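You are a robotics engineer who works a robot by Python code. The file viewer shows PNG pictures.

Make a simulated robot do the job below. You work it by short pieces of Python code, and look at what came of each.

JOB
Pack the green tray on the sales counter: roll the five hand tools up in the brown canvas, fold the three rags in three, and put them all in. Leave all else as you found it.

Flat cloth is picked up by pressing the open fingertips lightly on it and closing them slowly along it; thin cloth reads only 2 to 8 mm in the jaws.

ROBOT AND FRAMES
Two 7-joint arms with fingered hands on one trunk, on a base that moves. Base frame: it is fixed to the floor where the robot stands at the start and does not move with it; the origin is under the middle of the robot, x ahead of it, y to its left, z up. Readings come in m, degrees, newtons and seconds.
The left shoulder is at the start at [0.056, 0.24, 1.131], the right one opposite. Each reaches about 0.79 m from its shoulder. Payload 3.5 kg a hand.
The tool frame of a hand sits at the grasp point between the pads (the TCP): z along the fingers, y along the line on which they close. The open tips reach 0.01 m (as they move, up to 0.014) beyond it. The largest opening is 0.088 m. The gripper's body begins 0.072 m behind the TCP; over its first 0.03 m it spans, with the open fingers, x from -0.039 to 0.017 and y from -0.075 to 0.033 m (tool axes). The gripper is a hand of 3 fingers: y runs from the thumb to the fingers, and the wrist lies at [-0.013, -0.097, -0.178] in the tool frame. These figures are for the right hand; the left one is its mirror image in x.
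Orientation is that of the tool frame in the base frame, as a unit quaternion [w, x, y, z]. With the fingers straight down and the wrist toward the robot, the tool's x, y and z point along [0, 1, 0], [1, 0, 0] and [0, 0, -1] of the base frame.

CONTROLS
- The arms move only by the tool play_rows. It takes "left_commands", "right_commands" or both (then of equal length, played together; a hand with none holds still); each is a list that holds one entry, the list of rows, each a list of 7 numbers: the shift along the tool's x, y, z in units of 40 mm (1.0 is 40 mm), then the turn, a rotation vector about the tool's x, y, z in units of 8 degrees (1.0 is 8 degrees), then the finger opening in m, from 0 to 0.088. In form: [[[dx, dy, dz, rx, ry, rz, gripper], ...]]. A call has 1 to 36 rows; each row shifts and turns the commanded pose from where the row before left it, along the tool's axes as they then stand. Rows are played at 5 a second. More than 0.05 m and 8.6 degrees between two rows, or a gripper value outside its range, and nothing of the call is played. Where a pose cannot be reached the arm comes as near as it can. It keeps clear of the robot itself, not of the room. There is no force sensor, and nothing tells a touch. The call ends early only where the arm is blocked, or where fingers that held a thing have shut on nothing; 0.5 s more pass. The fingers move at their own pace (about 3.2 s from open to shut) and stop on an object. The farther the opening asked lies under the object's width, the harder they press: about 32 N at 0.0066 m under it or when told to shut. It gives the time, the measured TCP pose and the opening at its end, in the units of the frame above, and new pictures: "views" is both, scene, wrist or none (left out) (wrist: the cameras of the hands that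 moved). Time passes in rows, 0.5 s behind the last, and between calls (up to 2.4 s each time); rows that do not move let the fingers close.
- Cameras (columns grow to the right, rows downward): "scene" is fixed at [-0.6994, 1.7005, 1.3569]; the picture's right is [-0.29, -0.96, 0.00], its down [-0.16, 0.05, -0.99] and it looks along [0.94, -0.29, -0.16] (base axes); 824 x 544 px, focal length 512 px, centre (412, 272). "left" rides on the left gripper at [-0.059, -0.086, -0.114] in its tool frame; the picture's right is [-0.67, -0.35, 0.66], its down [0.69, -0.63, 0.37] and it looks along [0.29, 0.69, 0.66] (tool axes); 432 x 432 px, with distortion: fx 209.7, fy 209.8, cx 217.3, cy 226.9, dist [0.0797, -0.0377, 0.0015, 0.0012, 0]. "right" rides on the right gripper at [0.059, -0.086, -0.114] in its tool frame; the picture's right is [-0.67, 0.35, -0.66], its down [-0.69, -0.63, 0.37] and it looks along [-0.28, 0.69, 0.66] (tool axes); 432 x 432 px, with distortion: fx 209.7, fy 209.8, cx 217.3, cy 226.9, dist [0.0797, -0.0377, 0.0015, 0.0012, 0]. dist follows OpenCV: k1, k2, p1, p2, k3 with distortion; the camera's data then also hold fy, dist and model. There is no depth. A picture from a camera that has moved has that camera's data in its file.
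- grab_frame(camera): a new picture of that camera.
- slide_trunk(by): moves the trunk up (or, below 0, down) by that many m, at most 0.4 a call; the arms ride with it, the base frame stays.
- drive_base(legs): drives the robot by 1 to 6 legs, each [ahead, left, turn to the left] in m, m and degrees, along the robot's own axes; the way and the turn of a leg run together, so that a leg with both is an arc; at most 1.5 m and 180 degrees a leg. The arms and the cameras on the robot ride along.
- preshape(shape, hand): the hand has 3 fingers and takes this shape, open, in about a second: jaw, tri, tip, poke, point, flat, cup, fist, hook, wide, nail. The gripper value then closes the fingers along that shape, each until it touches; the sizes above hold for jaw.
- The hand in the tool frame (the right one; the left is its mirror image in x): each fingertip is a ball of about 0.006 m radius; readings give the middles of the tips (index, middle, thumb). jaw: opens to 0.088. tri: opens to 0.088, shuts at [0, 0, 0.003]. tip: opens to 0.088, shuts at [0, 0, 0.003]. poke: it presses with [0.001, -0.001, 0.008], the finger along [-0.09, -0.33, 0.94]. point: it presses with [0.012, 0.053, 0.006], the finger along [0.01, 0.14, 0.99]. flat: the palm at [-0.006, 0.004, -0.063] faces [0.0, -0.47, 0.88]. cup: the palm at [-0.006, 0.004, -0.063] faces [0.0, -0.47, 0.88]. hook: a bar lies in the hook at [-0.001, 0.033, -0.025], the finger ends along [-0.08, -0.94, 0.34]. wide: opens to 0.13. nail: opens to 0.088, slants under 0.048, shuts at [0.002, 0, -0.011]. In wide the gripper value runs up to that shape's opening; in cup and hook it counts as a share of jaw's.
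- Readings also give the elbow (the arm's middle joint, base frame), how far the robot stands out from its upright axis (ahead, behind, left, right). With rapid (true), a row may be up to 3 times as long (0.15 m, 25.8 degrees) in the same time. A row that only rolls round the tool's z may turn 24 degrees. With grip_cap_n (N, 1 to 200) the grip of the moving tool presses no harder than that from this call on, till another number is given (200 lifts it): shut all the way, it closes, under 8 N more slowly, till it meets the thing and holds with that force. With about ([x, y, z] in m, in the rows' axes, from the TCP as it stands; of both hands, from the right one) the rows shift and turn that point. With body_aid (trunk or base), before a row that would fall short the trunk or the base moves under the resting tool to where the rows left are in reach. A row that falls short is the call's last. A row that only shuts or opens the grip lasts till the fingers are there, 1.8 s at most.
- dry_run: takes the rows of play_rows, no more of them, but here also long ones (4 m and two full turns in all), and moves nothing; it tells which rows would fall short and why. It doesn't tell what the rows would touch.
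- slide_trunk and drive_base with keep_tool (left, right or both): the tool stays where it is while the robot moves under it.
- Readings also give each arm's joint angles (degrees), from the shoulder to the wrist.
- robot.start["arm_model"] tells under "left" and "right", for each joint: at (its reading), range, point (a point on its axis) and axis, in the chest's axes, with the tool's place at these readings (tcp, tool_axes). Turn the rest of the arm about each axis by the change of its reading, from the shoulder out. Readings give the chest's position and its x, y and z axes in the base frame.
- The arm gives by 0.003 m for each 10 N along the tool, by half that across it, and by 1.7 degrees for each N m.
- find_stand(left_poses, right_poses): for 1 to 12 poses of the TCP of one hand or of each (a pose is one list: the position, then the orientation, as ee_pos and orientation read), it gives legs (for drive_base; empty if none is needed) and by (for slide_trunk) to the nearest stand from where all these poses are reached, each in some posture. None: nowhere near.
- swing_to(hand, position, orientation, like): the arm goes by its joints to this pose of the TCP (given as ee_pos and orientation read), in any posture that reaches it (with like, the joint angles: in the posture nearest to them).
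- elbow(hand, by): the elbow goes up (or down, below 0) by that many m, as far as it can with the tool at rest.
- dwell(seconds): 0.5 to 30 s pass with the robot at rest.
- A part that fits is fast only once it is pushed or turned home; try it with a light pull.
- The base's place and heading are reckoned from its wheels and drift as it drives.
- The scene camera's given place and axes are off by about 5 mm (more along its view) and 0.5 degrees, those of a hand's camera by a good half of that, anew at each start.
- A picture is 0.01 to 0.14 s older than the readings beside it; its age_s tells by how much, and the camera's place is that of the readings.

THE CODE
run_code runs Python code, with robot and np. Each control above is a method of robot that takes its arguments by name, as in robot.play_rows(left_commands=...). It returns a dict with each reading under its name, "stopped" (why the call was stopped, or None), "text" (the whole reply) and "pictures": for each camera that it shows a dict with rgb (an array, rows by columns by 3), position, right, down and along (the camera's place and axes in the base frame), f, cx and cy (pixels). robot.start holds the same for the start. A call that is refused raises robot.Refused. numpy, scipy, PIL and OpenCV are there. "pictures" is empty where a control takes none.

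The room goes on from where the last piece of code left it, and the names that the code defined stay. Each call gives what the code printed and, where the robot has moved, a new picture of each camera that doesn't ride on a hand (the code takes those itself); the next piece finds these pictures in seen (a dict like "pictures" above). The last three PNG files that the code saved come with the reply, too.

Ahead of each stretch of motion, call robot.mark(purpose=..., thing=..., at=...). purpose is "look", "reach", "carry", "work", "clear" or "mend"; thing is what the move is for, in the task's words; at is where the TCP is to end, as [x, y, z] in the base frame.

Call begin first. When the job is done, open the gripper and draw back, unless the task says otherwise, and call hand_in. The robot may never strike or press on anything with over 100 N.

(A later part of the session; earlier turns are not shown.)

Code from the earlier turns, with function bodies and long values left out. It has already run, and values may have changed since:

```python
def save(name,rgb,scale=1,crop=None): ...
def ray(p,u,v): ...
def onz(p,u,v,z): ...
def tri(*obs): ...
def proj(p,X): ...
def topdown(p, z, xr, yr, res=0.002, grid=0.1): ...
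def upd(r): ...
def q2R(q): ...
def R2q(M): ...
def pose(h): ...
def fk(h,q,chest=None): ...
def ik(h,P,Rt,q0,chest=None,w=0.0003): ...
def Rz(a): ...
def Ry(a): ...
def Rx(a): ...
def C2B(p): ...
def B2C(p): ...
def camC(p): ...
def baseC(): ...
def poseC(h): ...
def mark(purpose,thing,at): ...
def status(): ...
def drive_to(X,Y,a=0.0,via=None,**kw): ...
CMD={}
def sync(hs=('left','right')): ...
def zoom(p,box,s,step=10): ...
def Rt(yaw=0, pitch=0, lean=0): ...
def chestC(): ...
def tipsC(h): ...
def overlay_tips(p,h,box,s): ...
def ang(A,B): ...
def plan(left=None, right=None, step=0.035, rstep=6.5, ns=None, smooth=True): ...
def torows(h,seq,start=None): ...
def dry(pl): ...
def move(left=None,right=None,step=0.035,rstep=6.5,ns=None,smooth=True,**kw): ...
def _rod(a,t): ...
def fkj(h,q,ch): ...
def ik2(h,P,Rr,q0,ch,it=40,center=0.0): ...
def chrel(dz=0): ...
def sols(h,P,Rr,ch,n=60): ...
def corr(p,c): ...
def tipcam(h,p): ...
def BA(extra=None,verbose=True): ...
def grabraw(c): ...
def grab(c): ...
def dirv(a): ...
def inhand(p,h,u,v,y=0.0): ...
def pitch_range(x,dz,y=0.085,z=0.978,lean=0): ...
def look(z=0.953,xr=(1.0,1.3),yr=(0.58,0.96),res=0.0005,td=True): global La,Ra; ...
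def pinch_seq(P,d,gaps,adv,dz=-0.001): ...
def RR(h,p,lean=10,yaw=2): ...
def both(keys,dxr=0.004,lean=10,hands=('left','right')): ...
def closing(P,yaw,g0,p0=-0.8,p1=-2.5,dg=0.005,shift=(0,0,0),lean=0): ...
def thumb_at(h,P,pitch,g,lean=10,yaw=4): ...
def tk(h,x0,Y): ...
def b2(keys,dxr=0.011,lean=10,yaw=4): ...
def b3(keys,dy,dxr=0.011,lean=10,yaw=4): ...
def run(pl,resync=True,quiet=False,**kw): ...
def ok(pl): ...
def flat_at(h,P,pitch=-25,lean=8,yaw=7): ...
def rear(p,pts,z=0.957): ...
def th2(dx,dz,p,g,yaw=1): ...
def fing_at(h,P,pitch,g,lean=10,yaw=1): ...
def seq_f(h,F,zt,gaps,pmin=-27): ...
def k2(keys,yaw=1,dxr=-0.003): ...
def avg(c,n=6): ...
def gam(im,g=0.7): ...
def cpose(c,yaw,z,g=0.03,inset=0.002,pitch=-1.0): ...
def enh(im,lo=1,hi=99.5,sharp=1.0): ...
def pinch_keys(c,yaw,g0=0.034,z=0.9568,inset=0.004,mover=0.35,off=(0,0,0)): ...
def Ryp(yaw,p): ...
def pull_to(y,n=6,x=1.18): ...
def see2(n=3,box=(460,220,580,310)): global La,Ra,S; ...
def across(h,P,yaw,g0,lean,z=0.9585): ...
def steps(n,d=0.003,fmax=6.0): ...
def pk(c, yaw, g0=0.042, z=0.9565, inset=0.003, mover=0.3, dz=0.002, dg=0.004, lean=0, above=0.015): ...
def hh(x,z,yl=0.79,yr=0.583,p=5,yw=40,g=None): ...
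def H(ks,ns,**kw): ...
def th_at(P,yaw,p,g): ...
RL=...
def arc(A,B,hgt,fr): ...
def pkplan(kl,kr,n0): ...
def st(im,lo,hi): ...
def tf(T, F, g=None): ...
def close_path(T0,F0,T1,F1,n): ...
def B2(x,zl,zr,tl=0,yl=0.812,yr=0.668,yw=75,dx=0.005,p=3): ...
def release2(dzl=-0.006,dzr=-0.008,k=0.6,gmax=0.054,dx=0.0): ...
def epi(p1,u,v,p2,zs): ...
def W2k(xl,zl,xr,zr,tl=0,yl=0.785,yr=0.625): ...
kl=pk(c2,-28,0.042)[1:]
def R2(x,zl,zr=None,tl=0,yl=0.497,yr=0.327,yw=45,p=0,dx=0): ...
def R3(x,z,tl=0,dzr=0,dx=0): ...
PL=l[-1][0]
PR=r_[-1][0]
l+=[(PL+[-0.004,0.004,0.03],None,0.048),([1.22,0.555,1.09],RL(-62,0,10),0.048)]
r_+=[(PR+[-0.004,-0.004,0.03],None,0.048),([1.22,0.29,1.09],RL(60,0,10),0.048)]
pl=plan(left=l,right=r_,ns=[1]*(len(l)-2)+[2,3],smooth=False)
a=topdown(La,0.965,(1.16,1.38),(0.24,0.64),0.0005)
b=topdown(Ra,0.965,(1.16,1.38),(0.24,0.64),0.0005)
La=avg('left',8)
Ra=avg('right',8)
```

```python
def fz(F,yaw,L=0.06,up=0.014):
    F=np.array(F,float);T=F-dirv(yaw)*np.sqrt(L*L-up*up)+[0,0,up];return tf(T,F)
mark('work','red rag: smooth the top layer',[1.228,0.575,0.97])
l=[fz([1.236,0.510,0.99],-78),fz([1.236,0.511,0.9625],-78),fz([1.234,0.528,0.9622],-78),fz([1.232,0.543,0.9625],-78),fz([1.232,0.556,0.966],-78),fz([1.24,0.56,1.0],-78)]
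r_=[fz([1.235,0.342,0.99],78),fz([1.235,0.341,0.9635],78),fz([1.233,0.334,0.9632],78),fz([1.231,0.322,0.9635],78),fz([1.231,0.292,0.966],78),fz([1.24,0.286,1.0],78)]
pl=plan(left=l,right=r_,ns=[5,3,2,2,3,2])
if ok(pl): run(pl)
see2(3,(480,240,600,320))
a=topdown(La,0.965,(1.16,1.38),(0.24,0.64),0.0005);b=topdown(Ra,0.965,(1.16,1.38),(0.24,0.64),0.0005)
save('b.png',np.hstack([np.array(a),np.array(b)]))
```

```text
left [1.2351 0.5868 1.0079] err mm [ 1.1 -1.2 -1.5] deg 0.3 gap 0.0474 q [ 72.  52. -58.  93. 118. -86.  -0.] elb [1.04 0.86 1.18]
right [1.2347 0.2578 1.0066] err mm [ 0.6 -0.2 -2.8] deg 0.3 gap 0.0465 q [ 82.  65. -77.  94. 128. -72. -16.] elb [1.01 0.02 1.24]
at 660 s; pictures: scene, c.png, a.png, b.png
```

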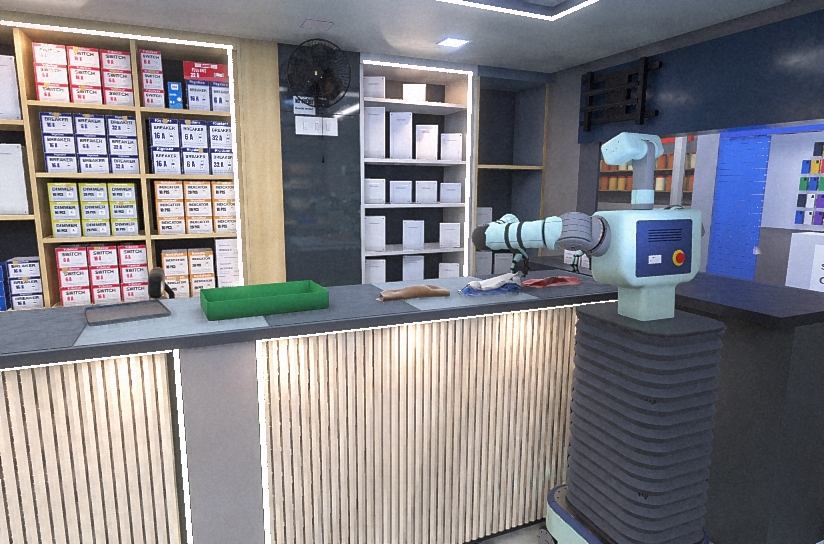

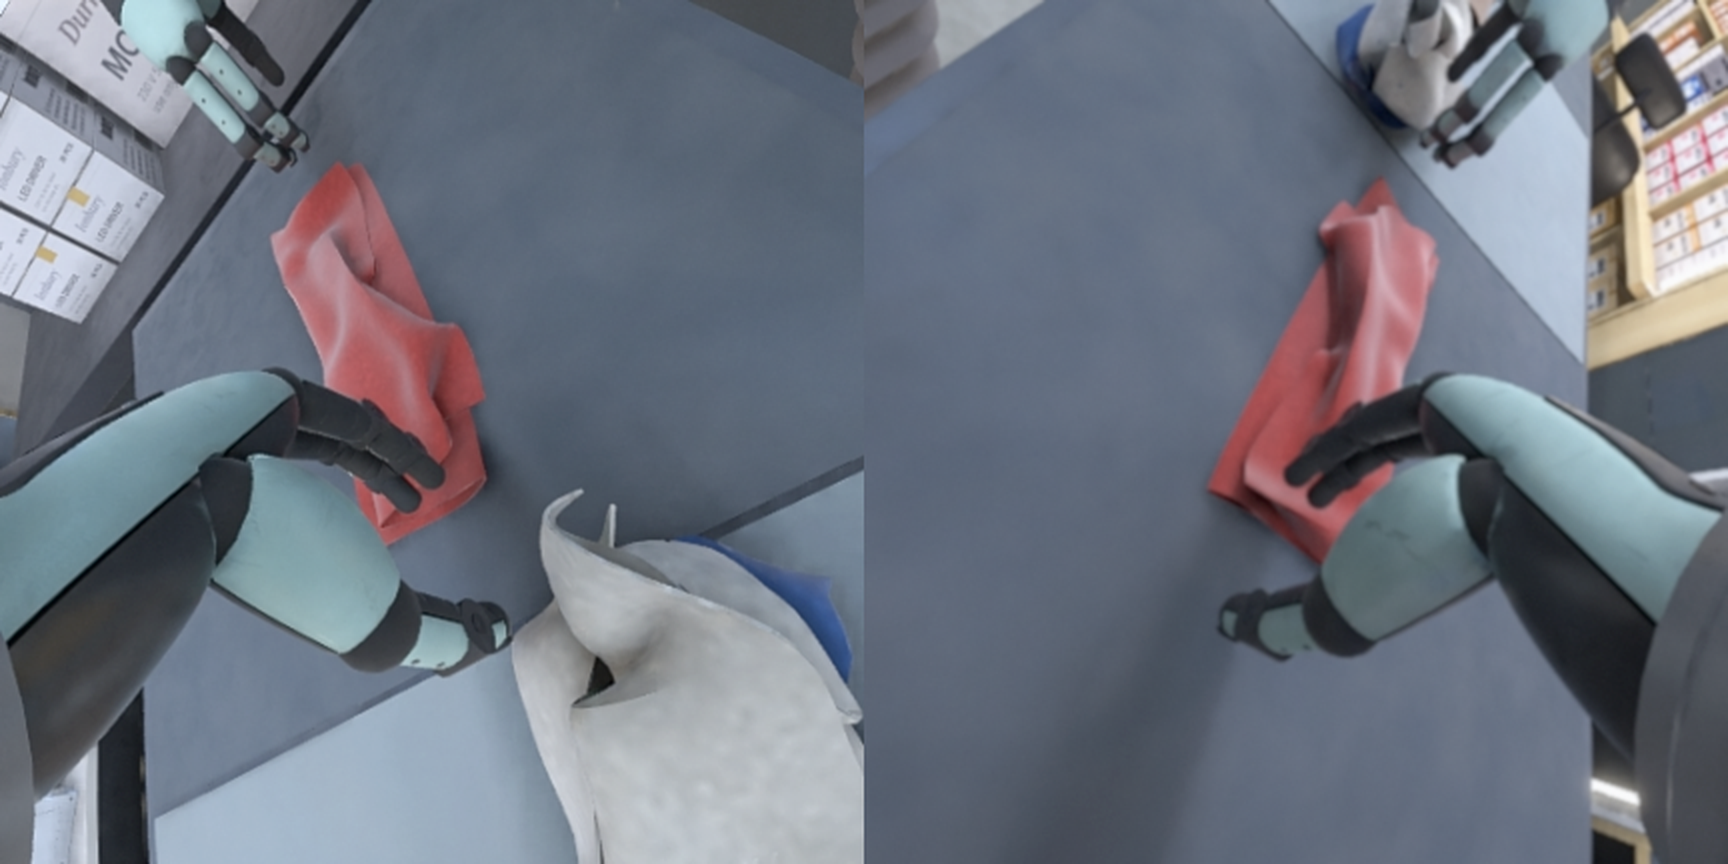

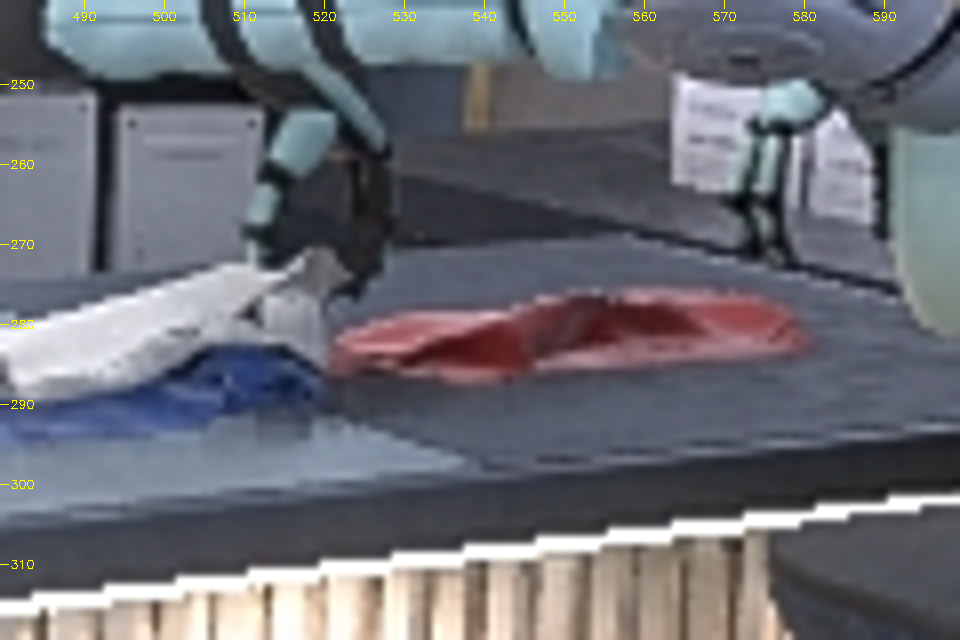

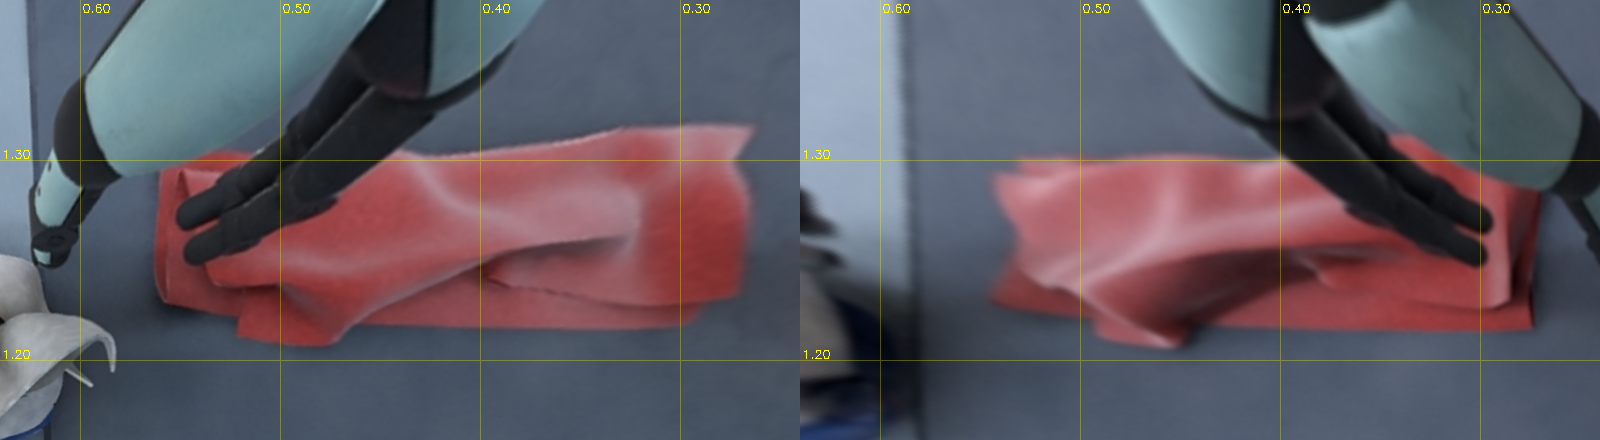

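```python
La=avg('left',8);Ra=avg('right',8)
save('a.png',np.hstack([st(zoom(La,(125,70,255,280),5),10,220),st(zoom(Ra,(165,80,295,290),5),10,220)]))
print('L corner',tri((La,485/2,398/2),(Ra,(1345-864)/2,201/2)))
print('L first fold',tri((La,486/2,480/2),(Ra,(1383-864)/2,177/2)))
print('R first fold',tri((La,360/2,163/2),(Ra,(1207-864)/2,489/2)))
print('R top corner',tri((La,338/2,162/2),(Ra,(1246-864)/2,482/2)))
print('hem L far',onz(La,385/2,543/2,0.952),'R far',onz(La,272/2,234/2,0.96),onz(La,272/2,234/2,0.975))
```

```text
L corner (array([1.2167, 0.5138, 0.9514]), [0.0006947746998605863, 0.0006947746998600085])
L first fold (array([1.2323, 0.5566, 0.9592]), [0.0008324915197949481, 0.000832491519795315])
R first fold (array([1.2203, 0.2774, 0.9539]), [0.000574248090479715, 0.000574248090479757])
R top corner (array([1.2303, 0.284 , 0.9695]), [0.0005217807294744853, 0.0005217807294750308])
hem L far [1.3044 0.5537 0.952 ] R far [1.3179 0.2551 0.96  ] [1.3047 0.2873 0.975 ]
at 660 s; pictures: a.png
```

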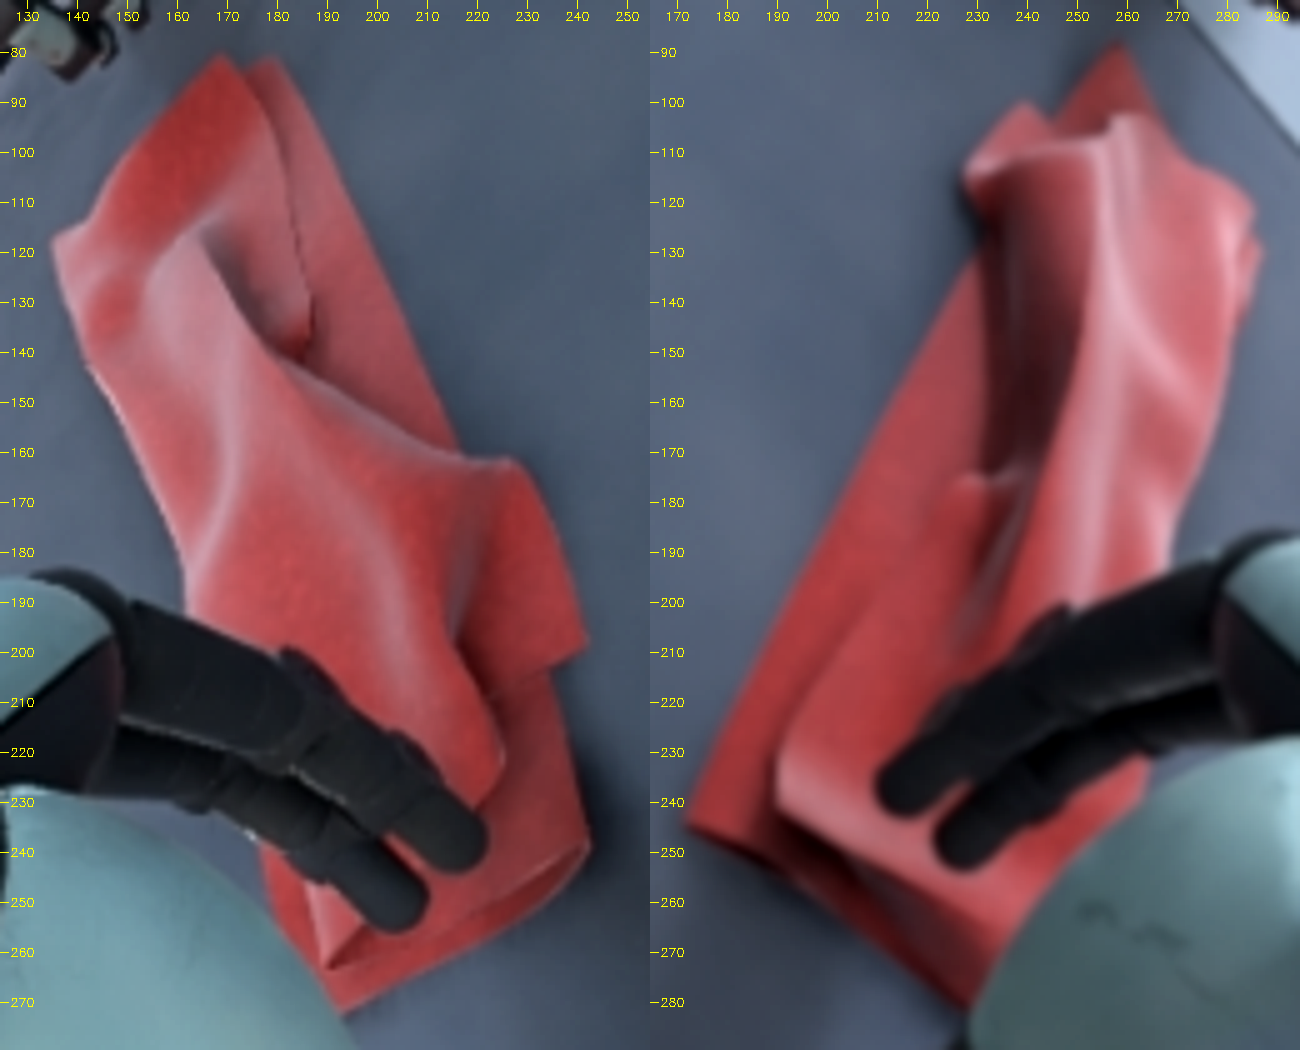

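```python
mark('work','red rag: smooth the top layer',[1.23,0.575,0.97])
TR=np.array([1.260,0.2785,0.9575]);FR=np.array([1.264,0.3325,0.9615])
a0=tf(TR+[0,0,0.025],FR+[0,0,0.025]);a1=tf(TR,FR)
l=[fz([1.227,0.497,0.99],-80),fz([1.227,0.497,0.9595],-80),fz([1.230,0.52,0.9595],-80),fz([1.236,0.541,0.9605],-80),fz([1.25,0.535,0.995],-82)]
r_=[a0,a1,None,None,None]
pl=plan(left=l,right=r_,ns=[3,3,3,3,3])
if ok(pl): run(pl)
see2(4,None)
a=topdown(La,0.962,(1.16,1.38),(0.24,0.64),0.0005);b=topdown(Ra,0.962,(1.16,1.38),(0.24,0.64),0.0005)
save('b.png',np.hstack([np.array(a),np.array(b)]))
print(tipsC('right'))
```

```text
left [1.2464 0.5619 1.0031] err mm [ 0.4 -1.4 -1.3] deg 0.4 gap 0.0474 q [ 74.  46. -60.  86. 119. -88.  -4.] elb [1.05 0.83 1.18]
right [1.2637 0.3064 0.9633] err mm [1.7 1.1 1.3] deg 0.3 gap 0.0426 q [ 69.  55. -68.  80. 137. -66. -42.] elb [1.03 0.04 1.18]
[[1.261  0.3338 0.9625]
 [1.2744 0.3327 0.9638]
 [1.2614 0.2792 0.958 ]]
at 663 s; pictures: scene, c.png, b.png
```

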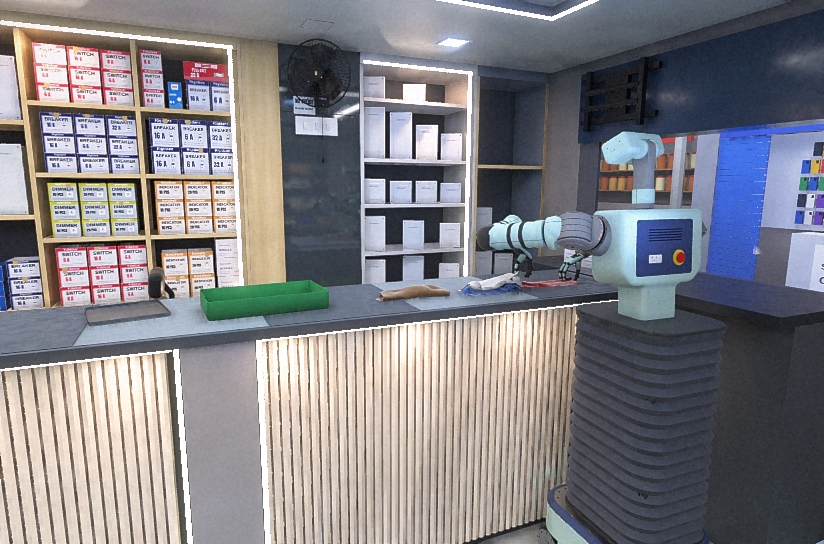

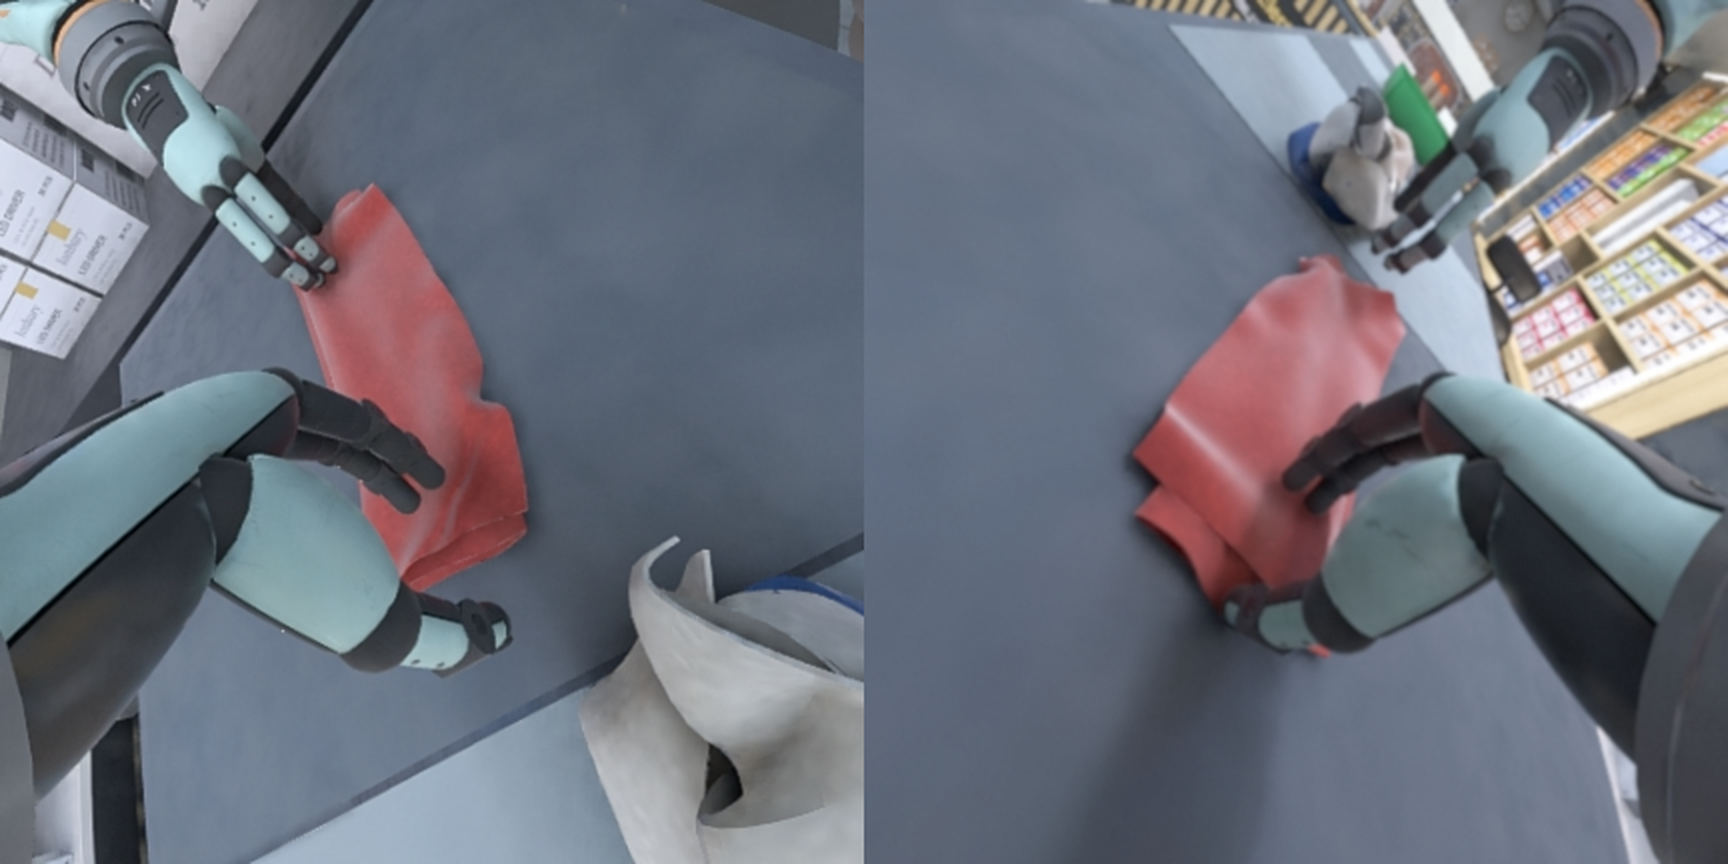

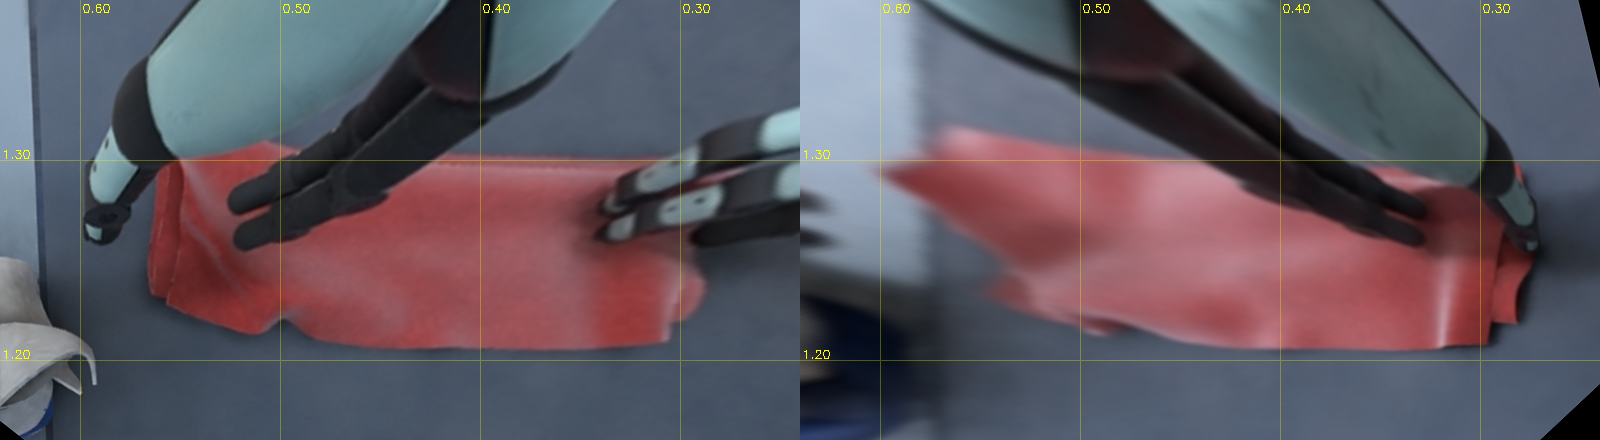

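```python
mark('reach','folded red rag: both ends',[1.264,0.52,0.96])
TL=np.array([1.260,0.5605,0.9567]);FL=np.array([1.264,0.5055,0.9607])
pl=plan(left=[tf(TL+[0,0,0.022],FL+[0,0,0.022]),tf(TL,FL)],ns=[2,3])
if ok(pl): run(pl)
print(tipsC('left'))
see2(3,None);La0=La;save('a.png',zoom(La,(150,180,310,340),5))
FL1=FL+[0,0.003,-0.0005];TL1=FL1+[-0.0018,0.025,-0.0022]
FR1=FR+[0,-0.003,-0.0005];TR1=FR1+[-0.0018,-0.025,-0.0022]
kl=close_path(TL,FL,TL1,FL1,8)[1:]+[(None,None,0.0)];kr=close_path(TR,FR,TR1,FR1,8)[1:]+[(None,None,0.0)]
print(len(kl),kl[0][2],kl[-2][2])
```

```text
Traceback (most recent call last):
  File "code240", line 4, in <module>
    if ok(pl): run(pl)
               ~~~^^^^
  File "code75", line 4, in run
    r=upd(robot.play_rows(**{h+'_commands':[torows(h,s[a:a+36])] for h,s in pl.items()},**kw))
          ~~~~~~~~~~~~~~~^^^^^^^^^^^^^^^^^^^^^^^^^^^^^^^^^^^^^^^^^^^^^^^^^^^^^^^^^^^^^^^^^^^^
Refused: row 1 steps farther than a row can; nothing moved
at 663 s; pictures: scene
```

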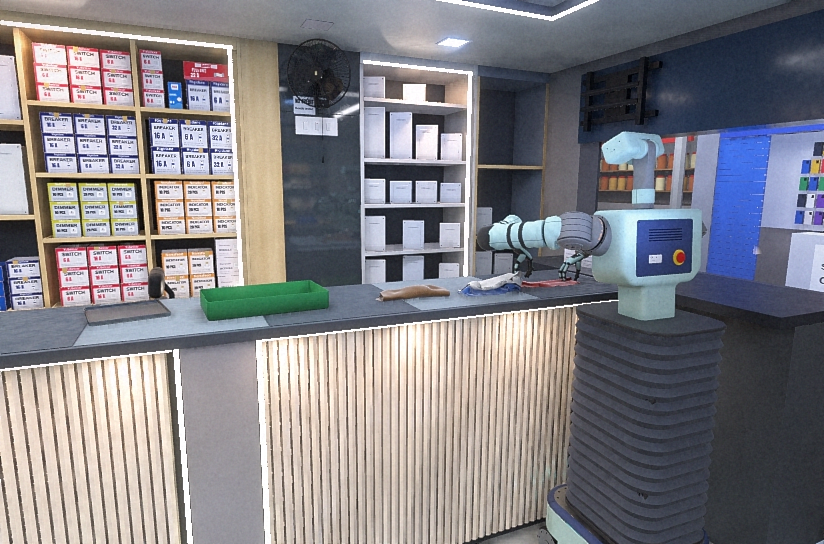

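```python
pl=plan(left=[tf(TL+[0,0,0.022],FL+[0,0,0.022]),tf(TL,FL)],ns=[3,3])
if ok(pl): run(pl)
print(tipsC('left'))
see2(3,None);La0=La;save('a.png',zoom(La,(150,180,310,340),5))
FL1=FL+[0,0.003,-0.0005];TL1=FL1+[-0.0018,0.025,-0.0022]
FR1=FR+[0,-0.003,-0.0005];TR1=FR1+[-0.0018,-0.025,-0.0022]
kl=close_path(TL,FL,TL1,FL1,8)[1:]+[(None,None,0.0)];kr=close_path(TR,FR,TR1,FR1,8)[1:]+[(None,None,0.0)]
print(len(kl),kl[0][2],kl[-2][2])
```

```text
left [1.2624 0.533  0.9625] err mm [ 0.4 -0.3  1.3] deg 0.4 gap 0.0426 q [ 62.  41. -50.  80. 119. -76. -26.] elb [1.04 0.82 1.12]
[[1.2594 0.5046 0.9615]
 [1.2749 0.5052 0.9617]
 [1.2607 0.5606 0.9584]]
9 0.03952367174416049 0.01316108105785602
at 665 s; pictures: scene, c.png, a.png
```

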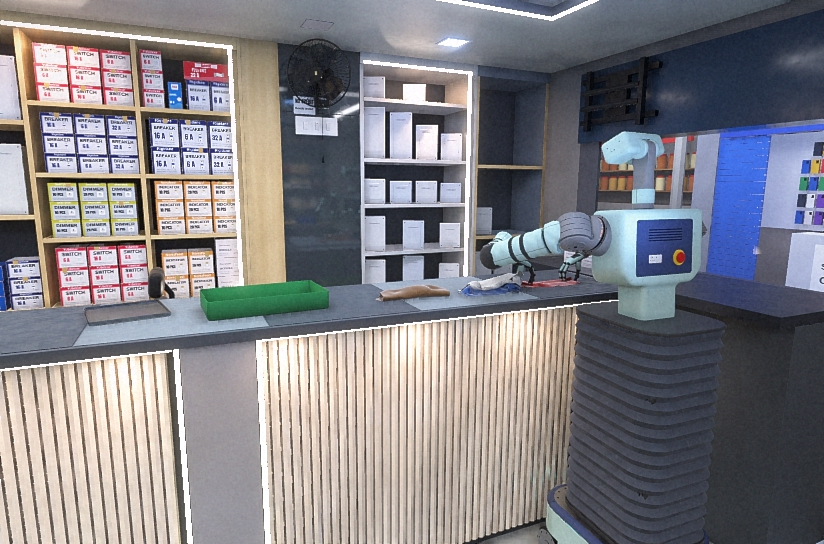

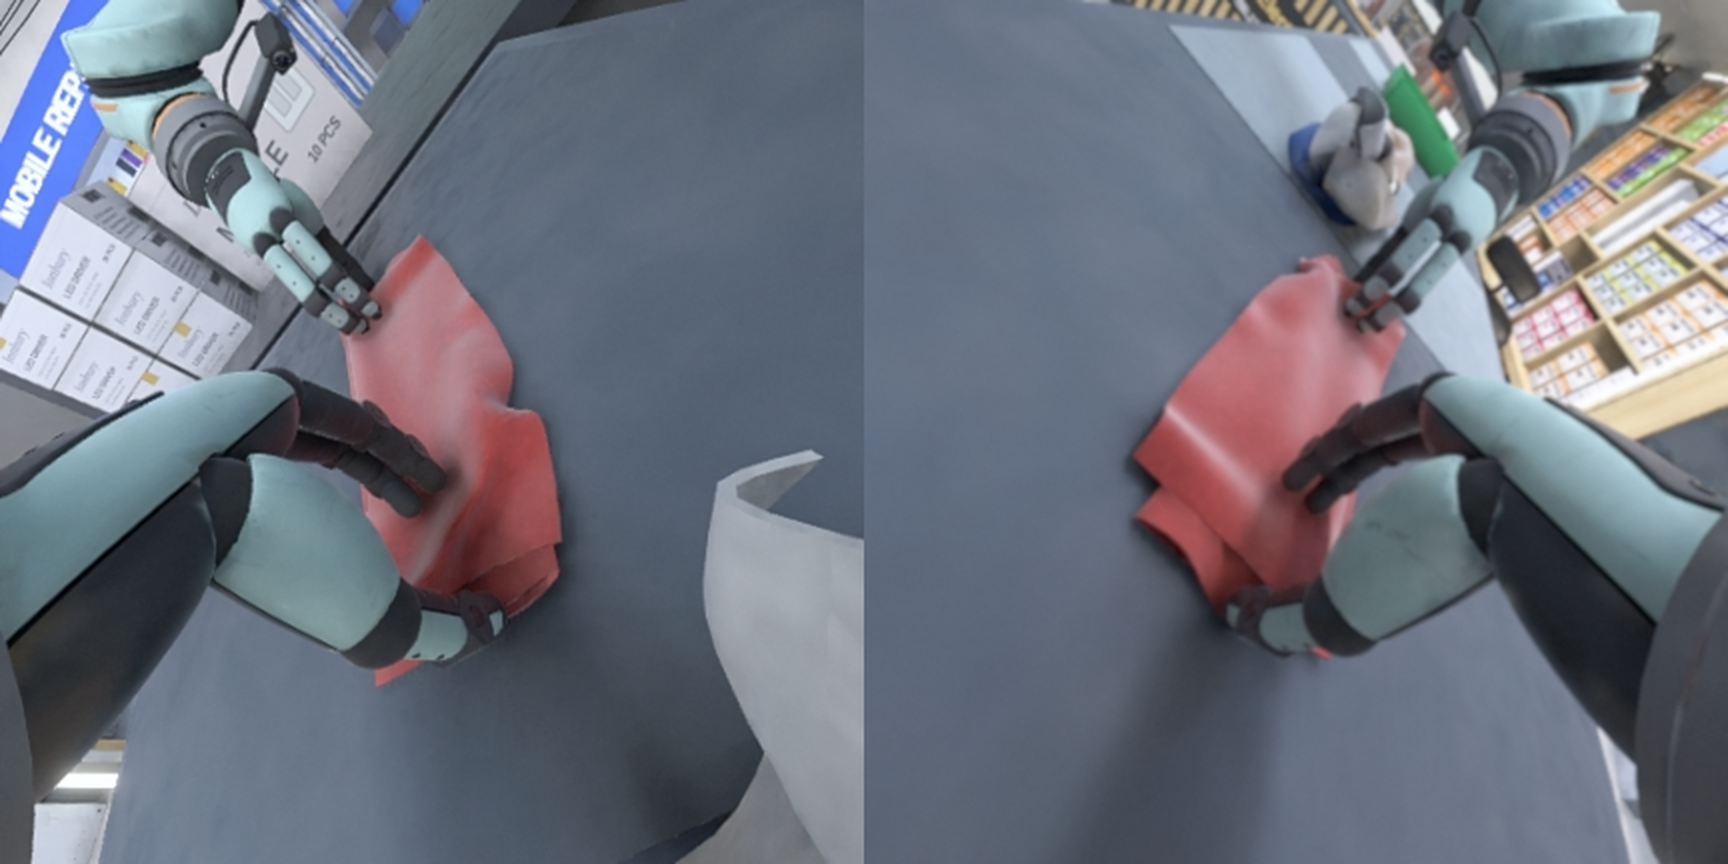

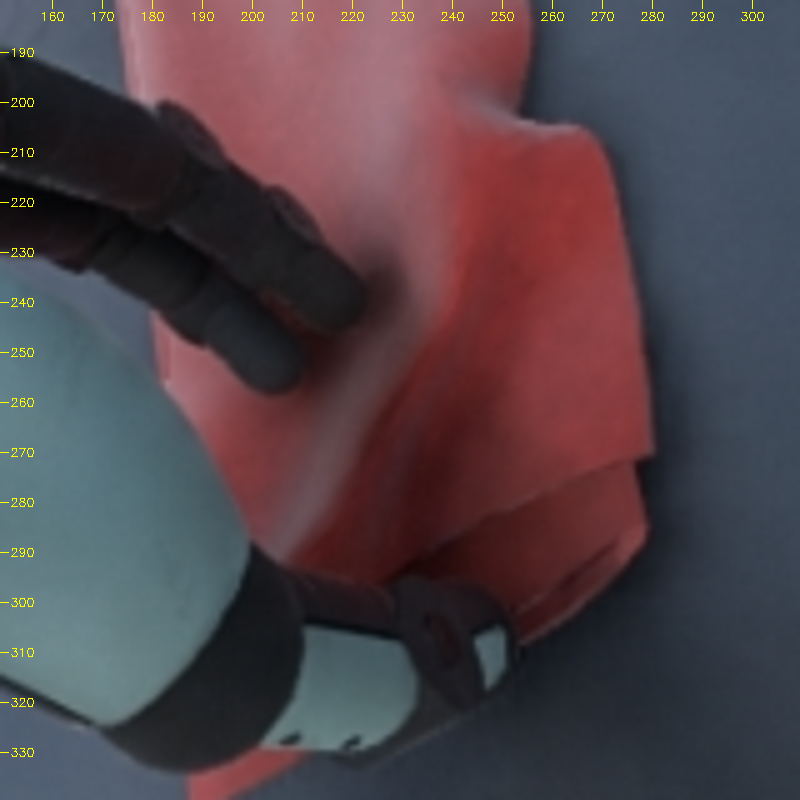

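```python
pl=plan(left=kl,right=kr,ns=[1]*8+[3],smooth=False)
if ok(pl): run(pl,grip_cap_n=16)
see2(3,(500,250,600,300))
print(tipsC('left'),tipsC('right'))
```

```text
left [1.2641 0.5203 0.9614] err mm [ 1.1 -1.  -0.2] deg 0.5 gap 0.0069 q [ 62.  39. -49.  79. 118. -75. -27.] elb [1.04 0.82 1.11]
right [1.2637 0.3168 0.9609] err mm [ 0.6  0.2 -1.5] deg 0.3 gap 0.0072 q [ 68.  54. -66.  80. 137. -64. -44.] elb [1.03 0.04 1.17]
[[1.2601 0.5108 0.9597]
 [1.274  0.5129 0.9603]
 [1.262  0.5254 0.9603]] [[1.2594 0.3265 0.9594]
 [1.2739 0.3262 0.9593]
 [1.2632 0.3133 0.9596]]
at 668 s; pictures: scene, c.png, a.png
```

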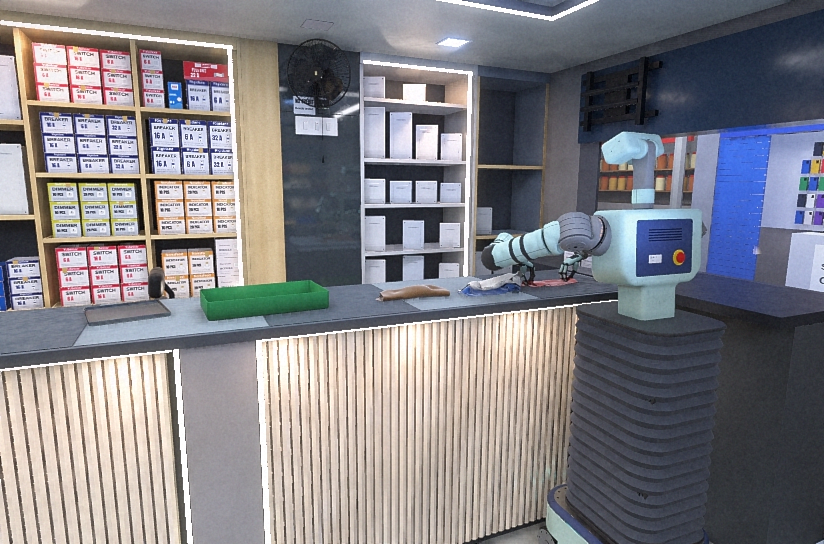

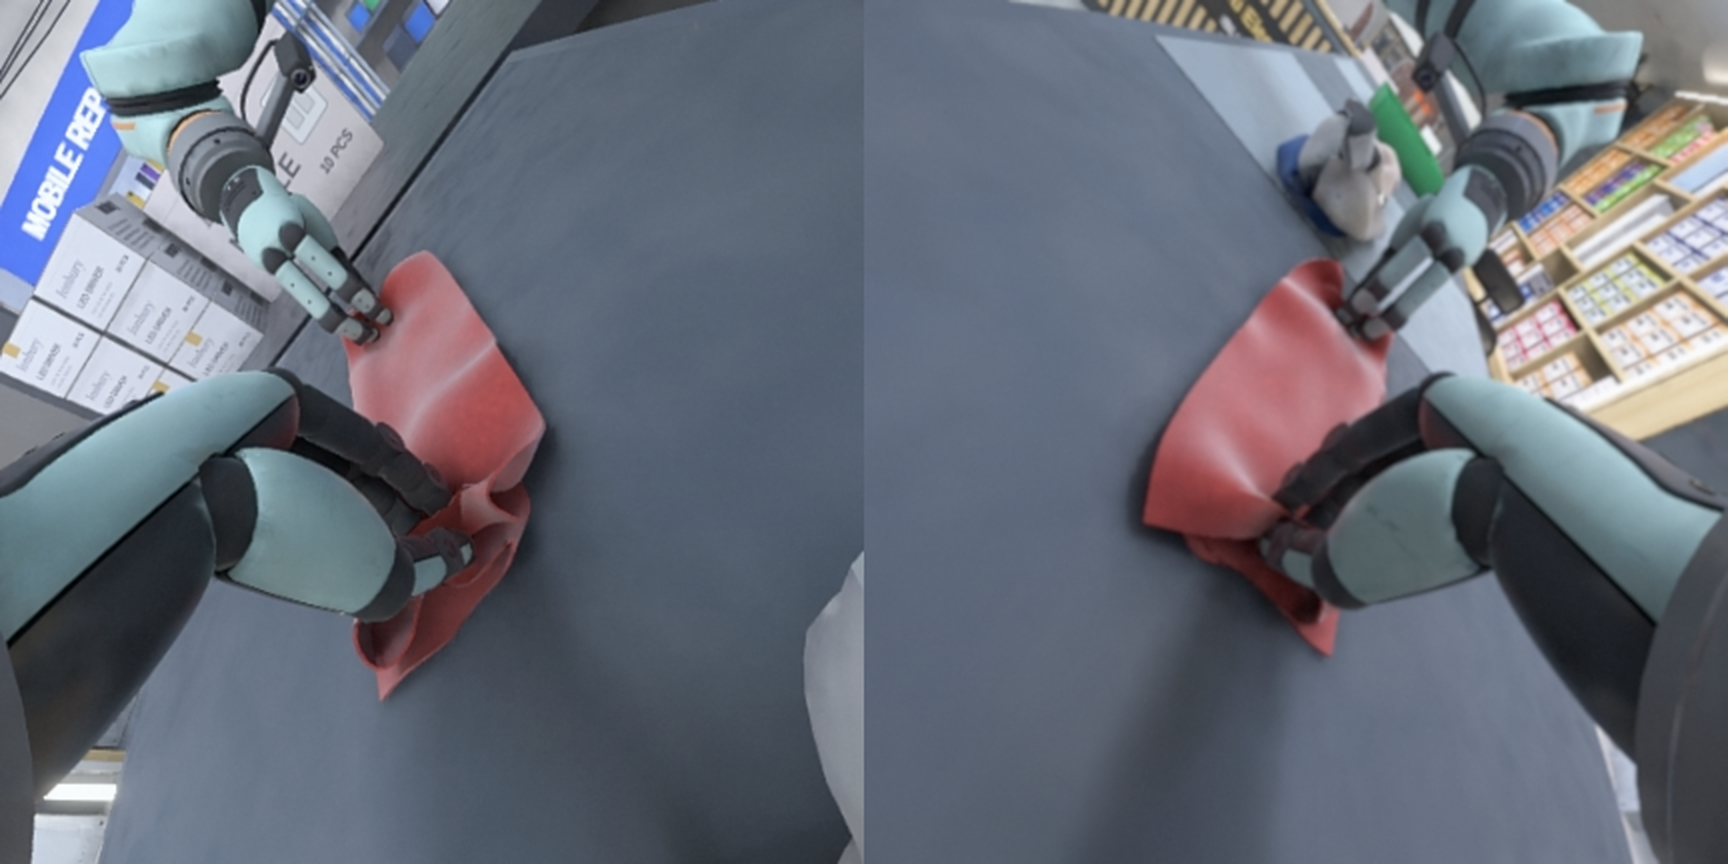

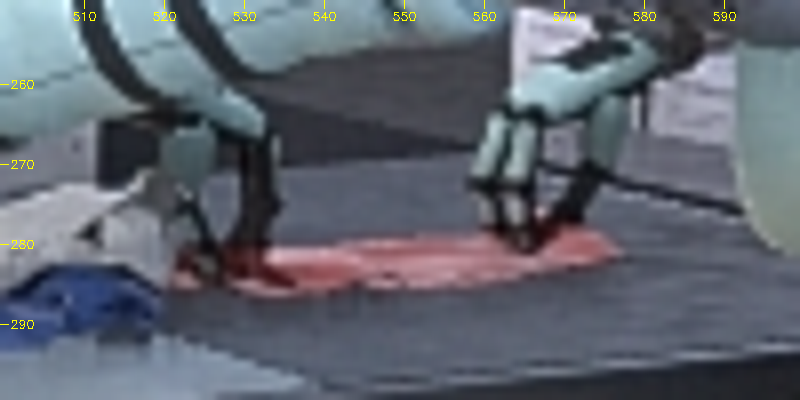

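```python
La=avg('left',8);Ra=avg('right',8)
save('a.png',np.hstack([st(zoom(La,(165,200,285,355),7),5,170),st(zoom(Ra,(130,200,250,355),7),5,170)]))
```

```text
at 668 s; pictures: a.png
```

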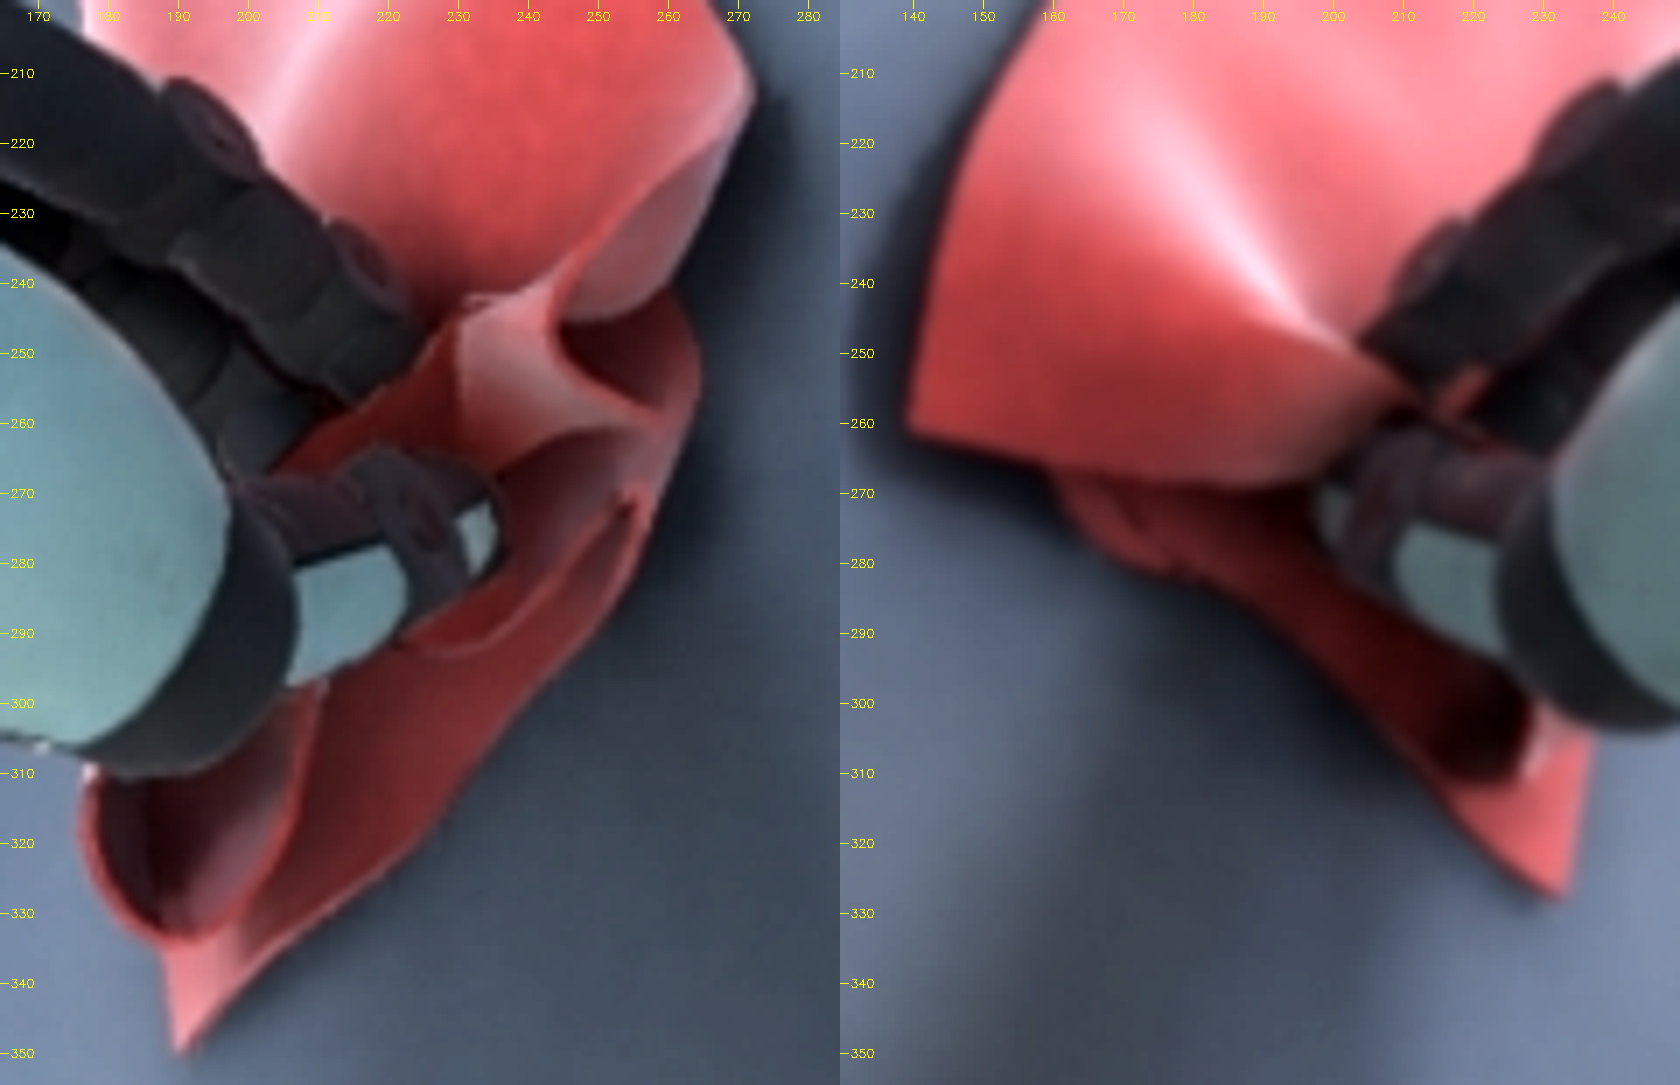

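```python
mark('carry','folded red rag: lift',[1.264,0.52,0.99])
PL=CMD['left'][0].copy();PR=CMD['right'][0].copy()
pl=plan(left=[(PL+[0,0,0.03],None,None)],right=[(PR+[0,0,0.03],None,None)],ns=[4])
if ok(pl): run(pl)
see2(5,(510,255,590,300))
save('b.png',np.hstack([st(zoom(La,(165,200,305,375),6),5,170),st(zoom(Ra,(120,200,260,375),6),5,170)]))
```

```text
left [1.2643 0.5201 0.99  ] err mm [ 1.2 -1.3 -1.6] deg 0.7 gap 0.0051 q [ 64.  41. -49.  81. 120. -76. -23.] elb [1.04 0.82 1.13]
right [1.2642 0.3166 0.9893] err mm [ 1.1 -0.1 -3.1] deg 0.3 gap 0.0072 q [ 71.  56. -66.  82. 138. -67. -40.] elb [1.03 0.04 1.18]
at 669 s; pictures: scene, c.png, a.png, b.png
```

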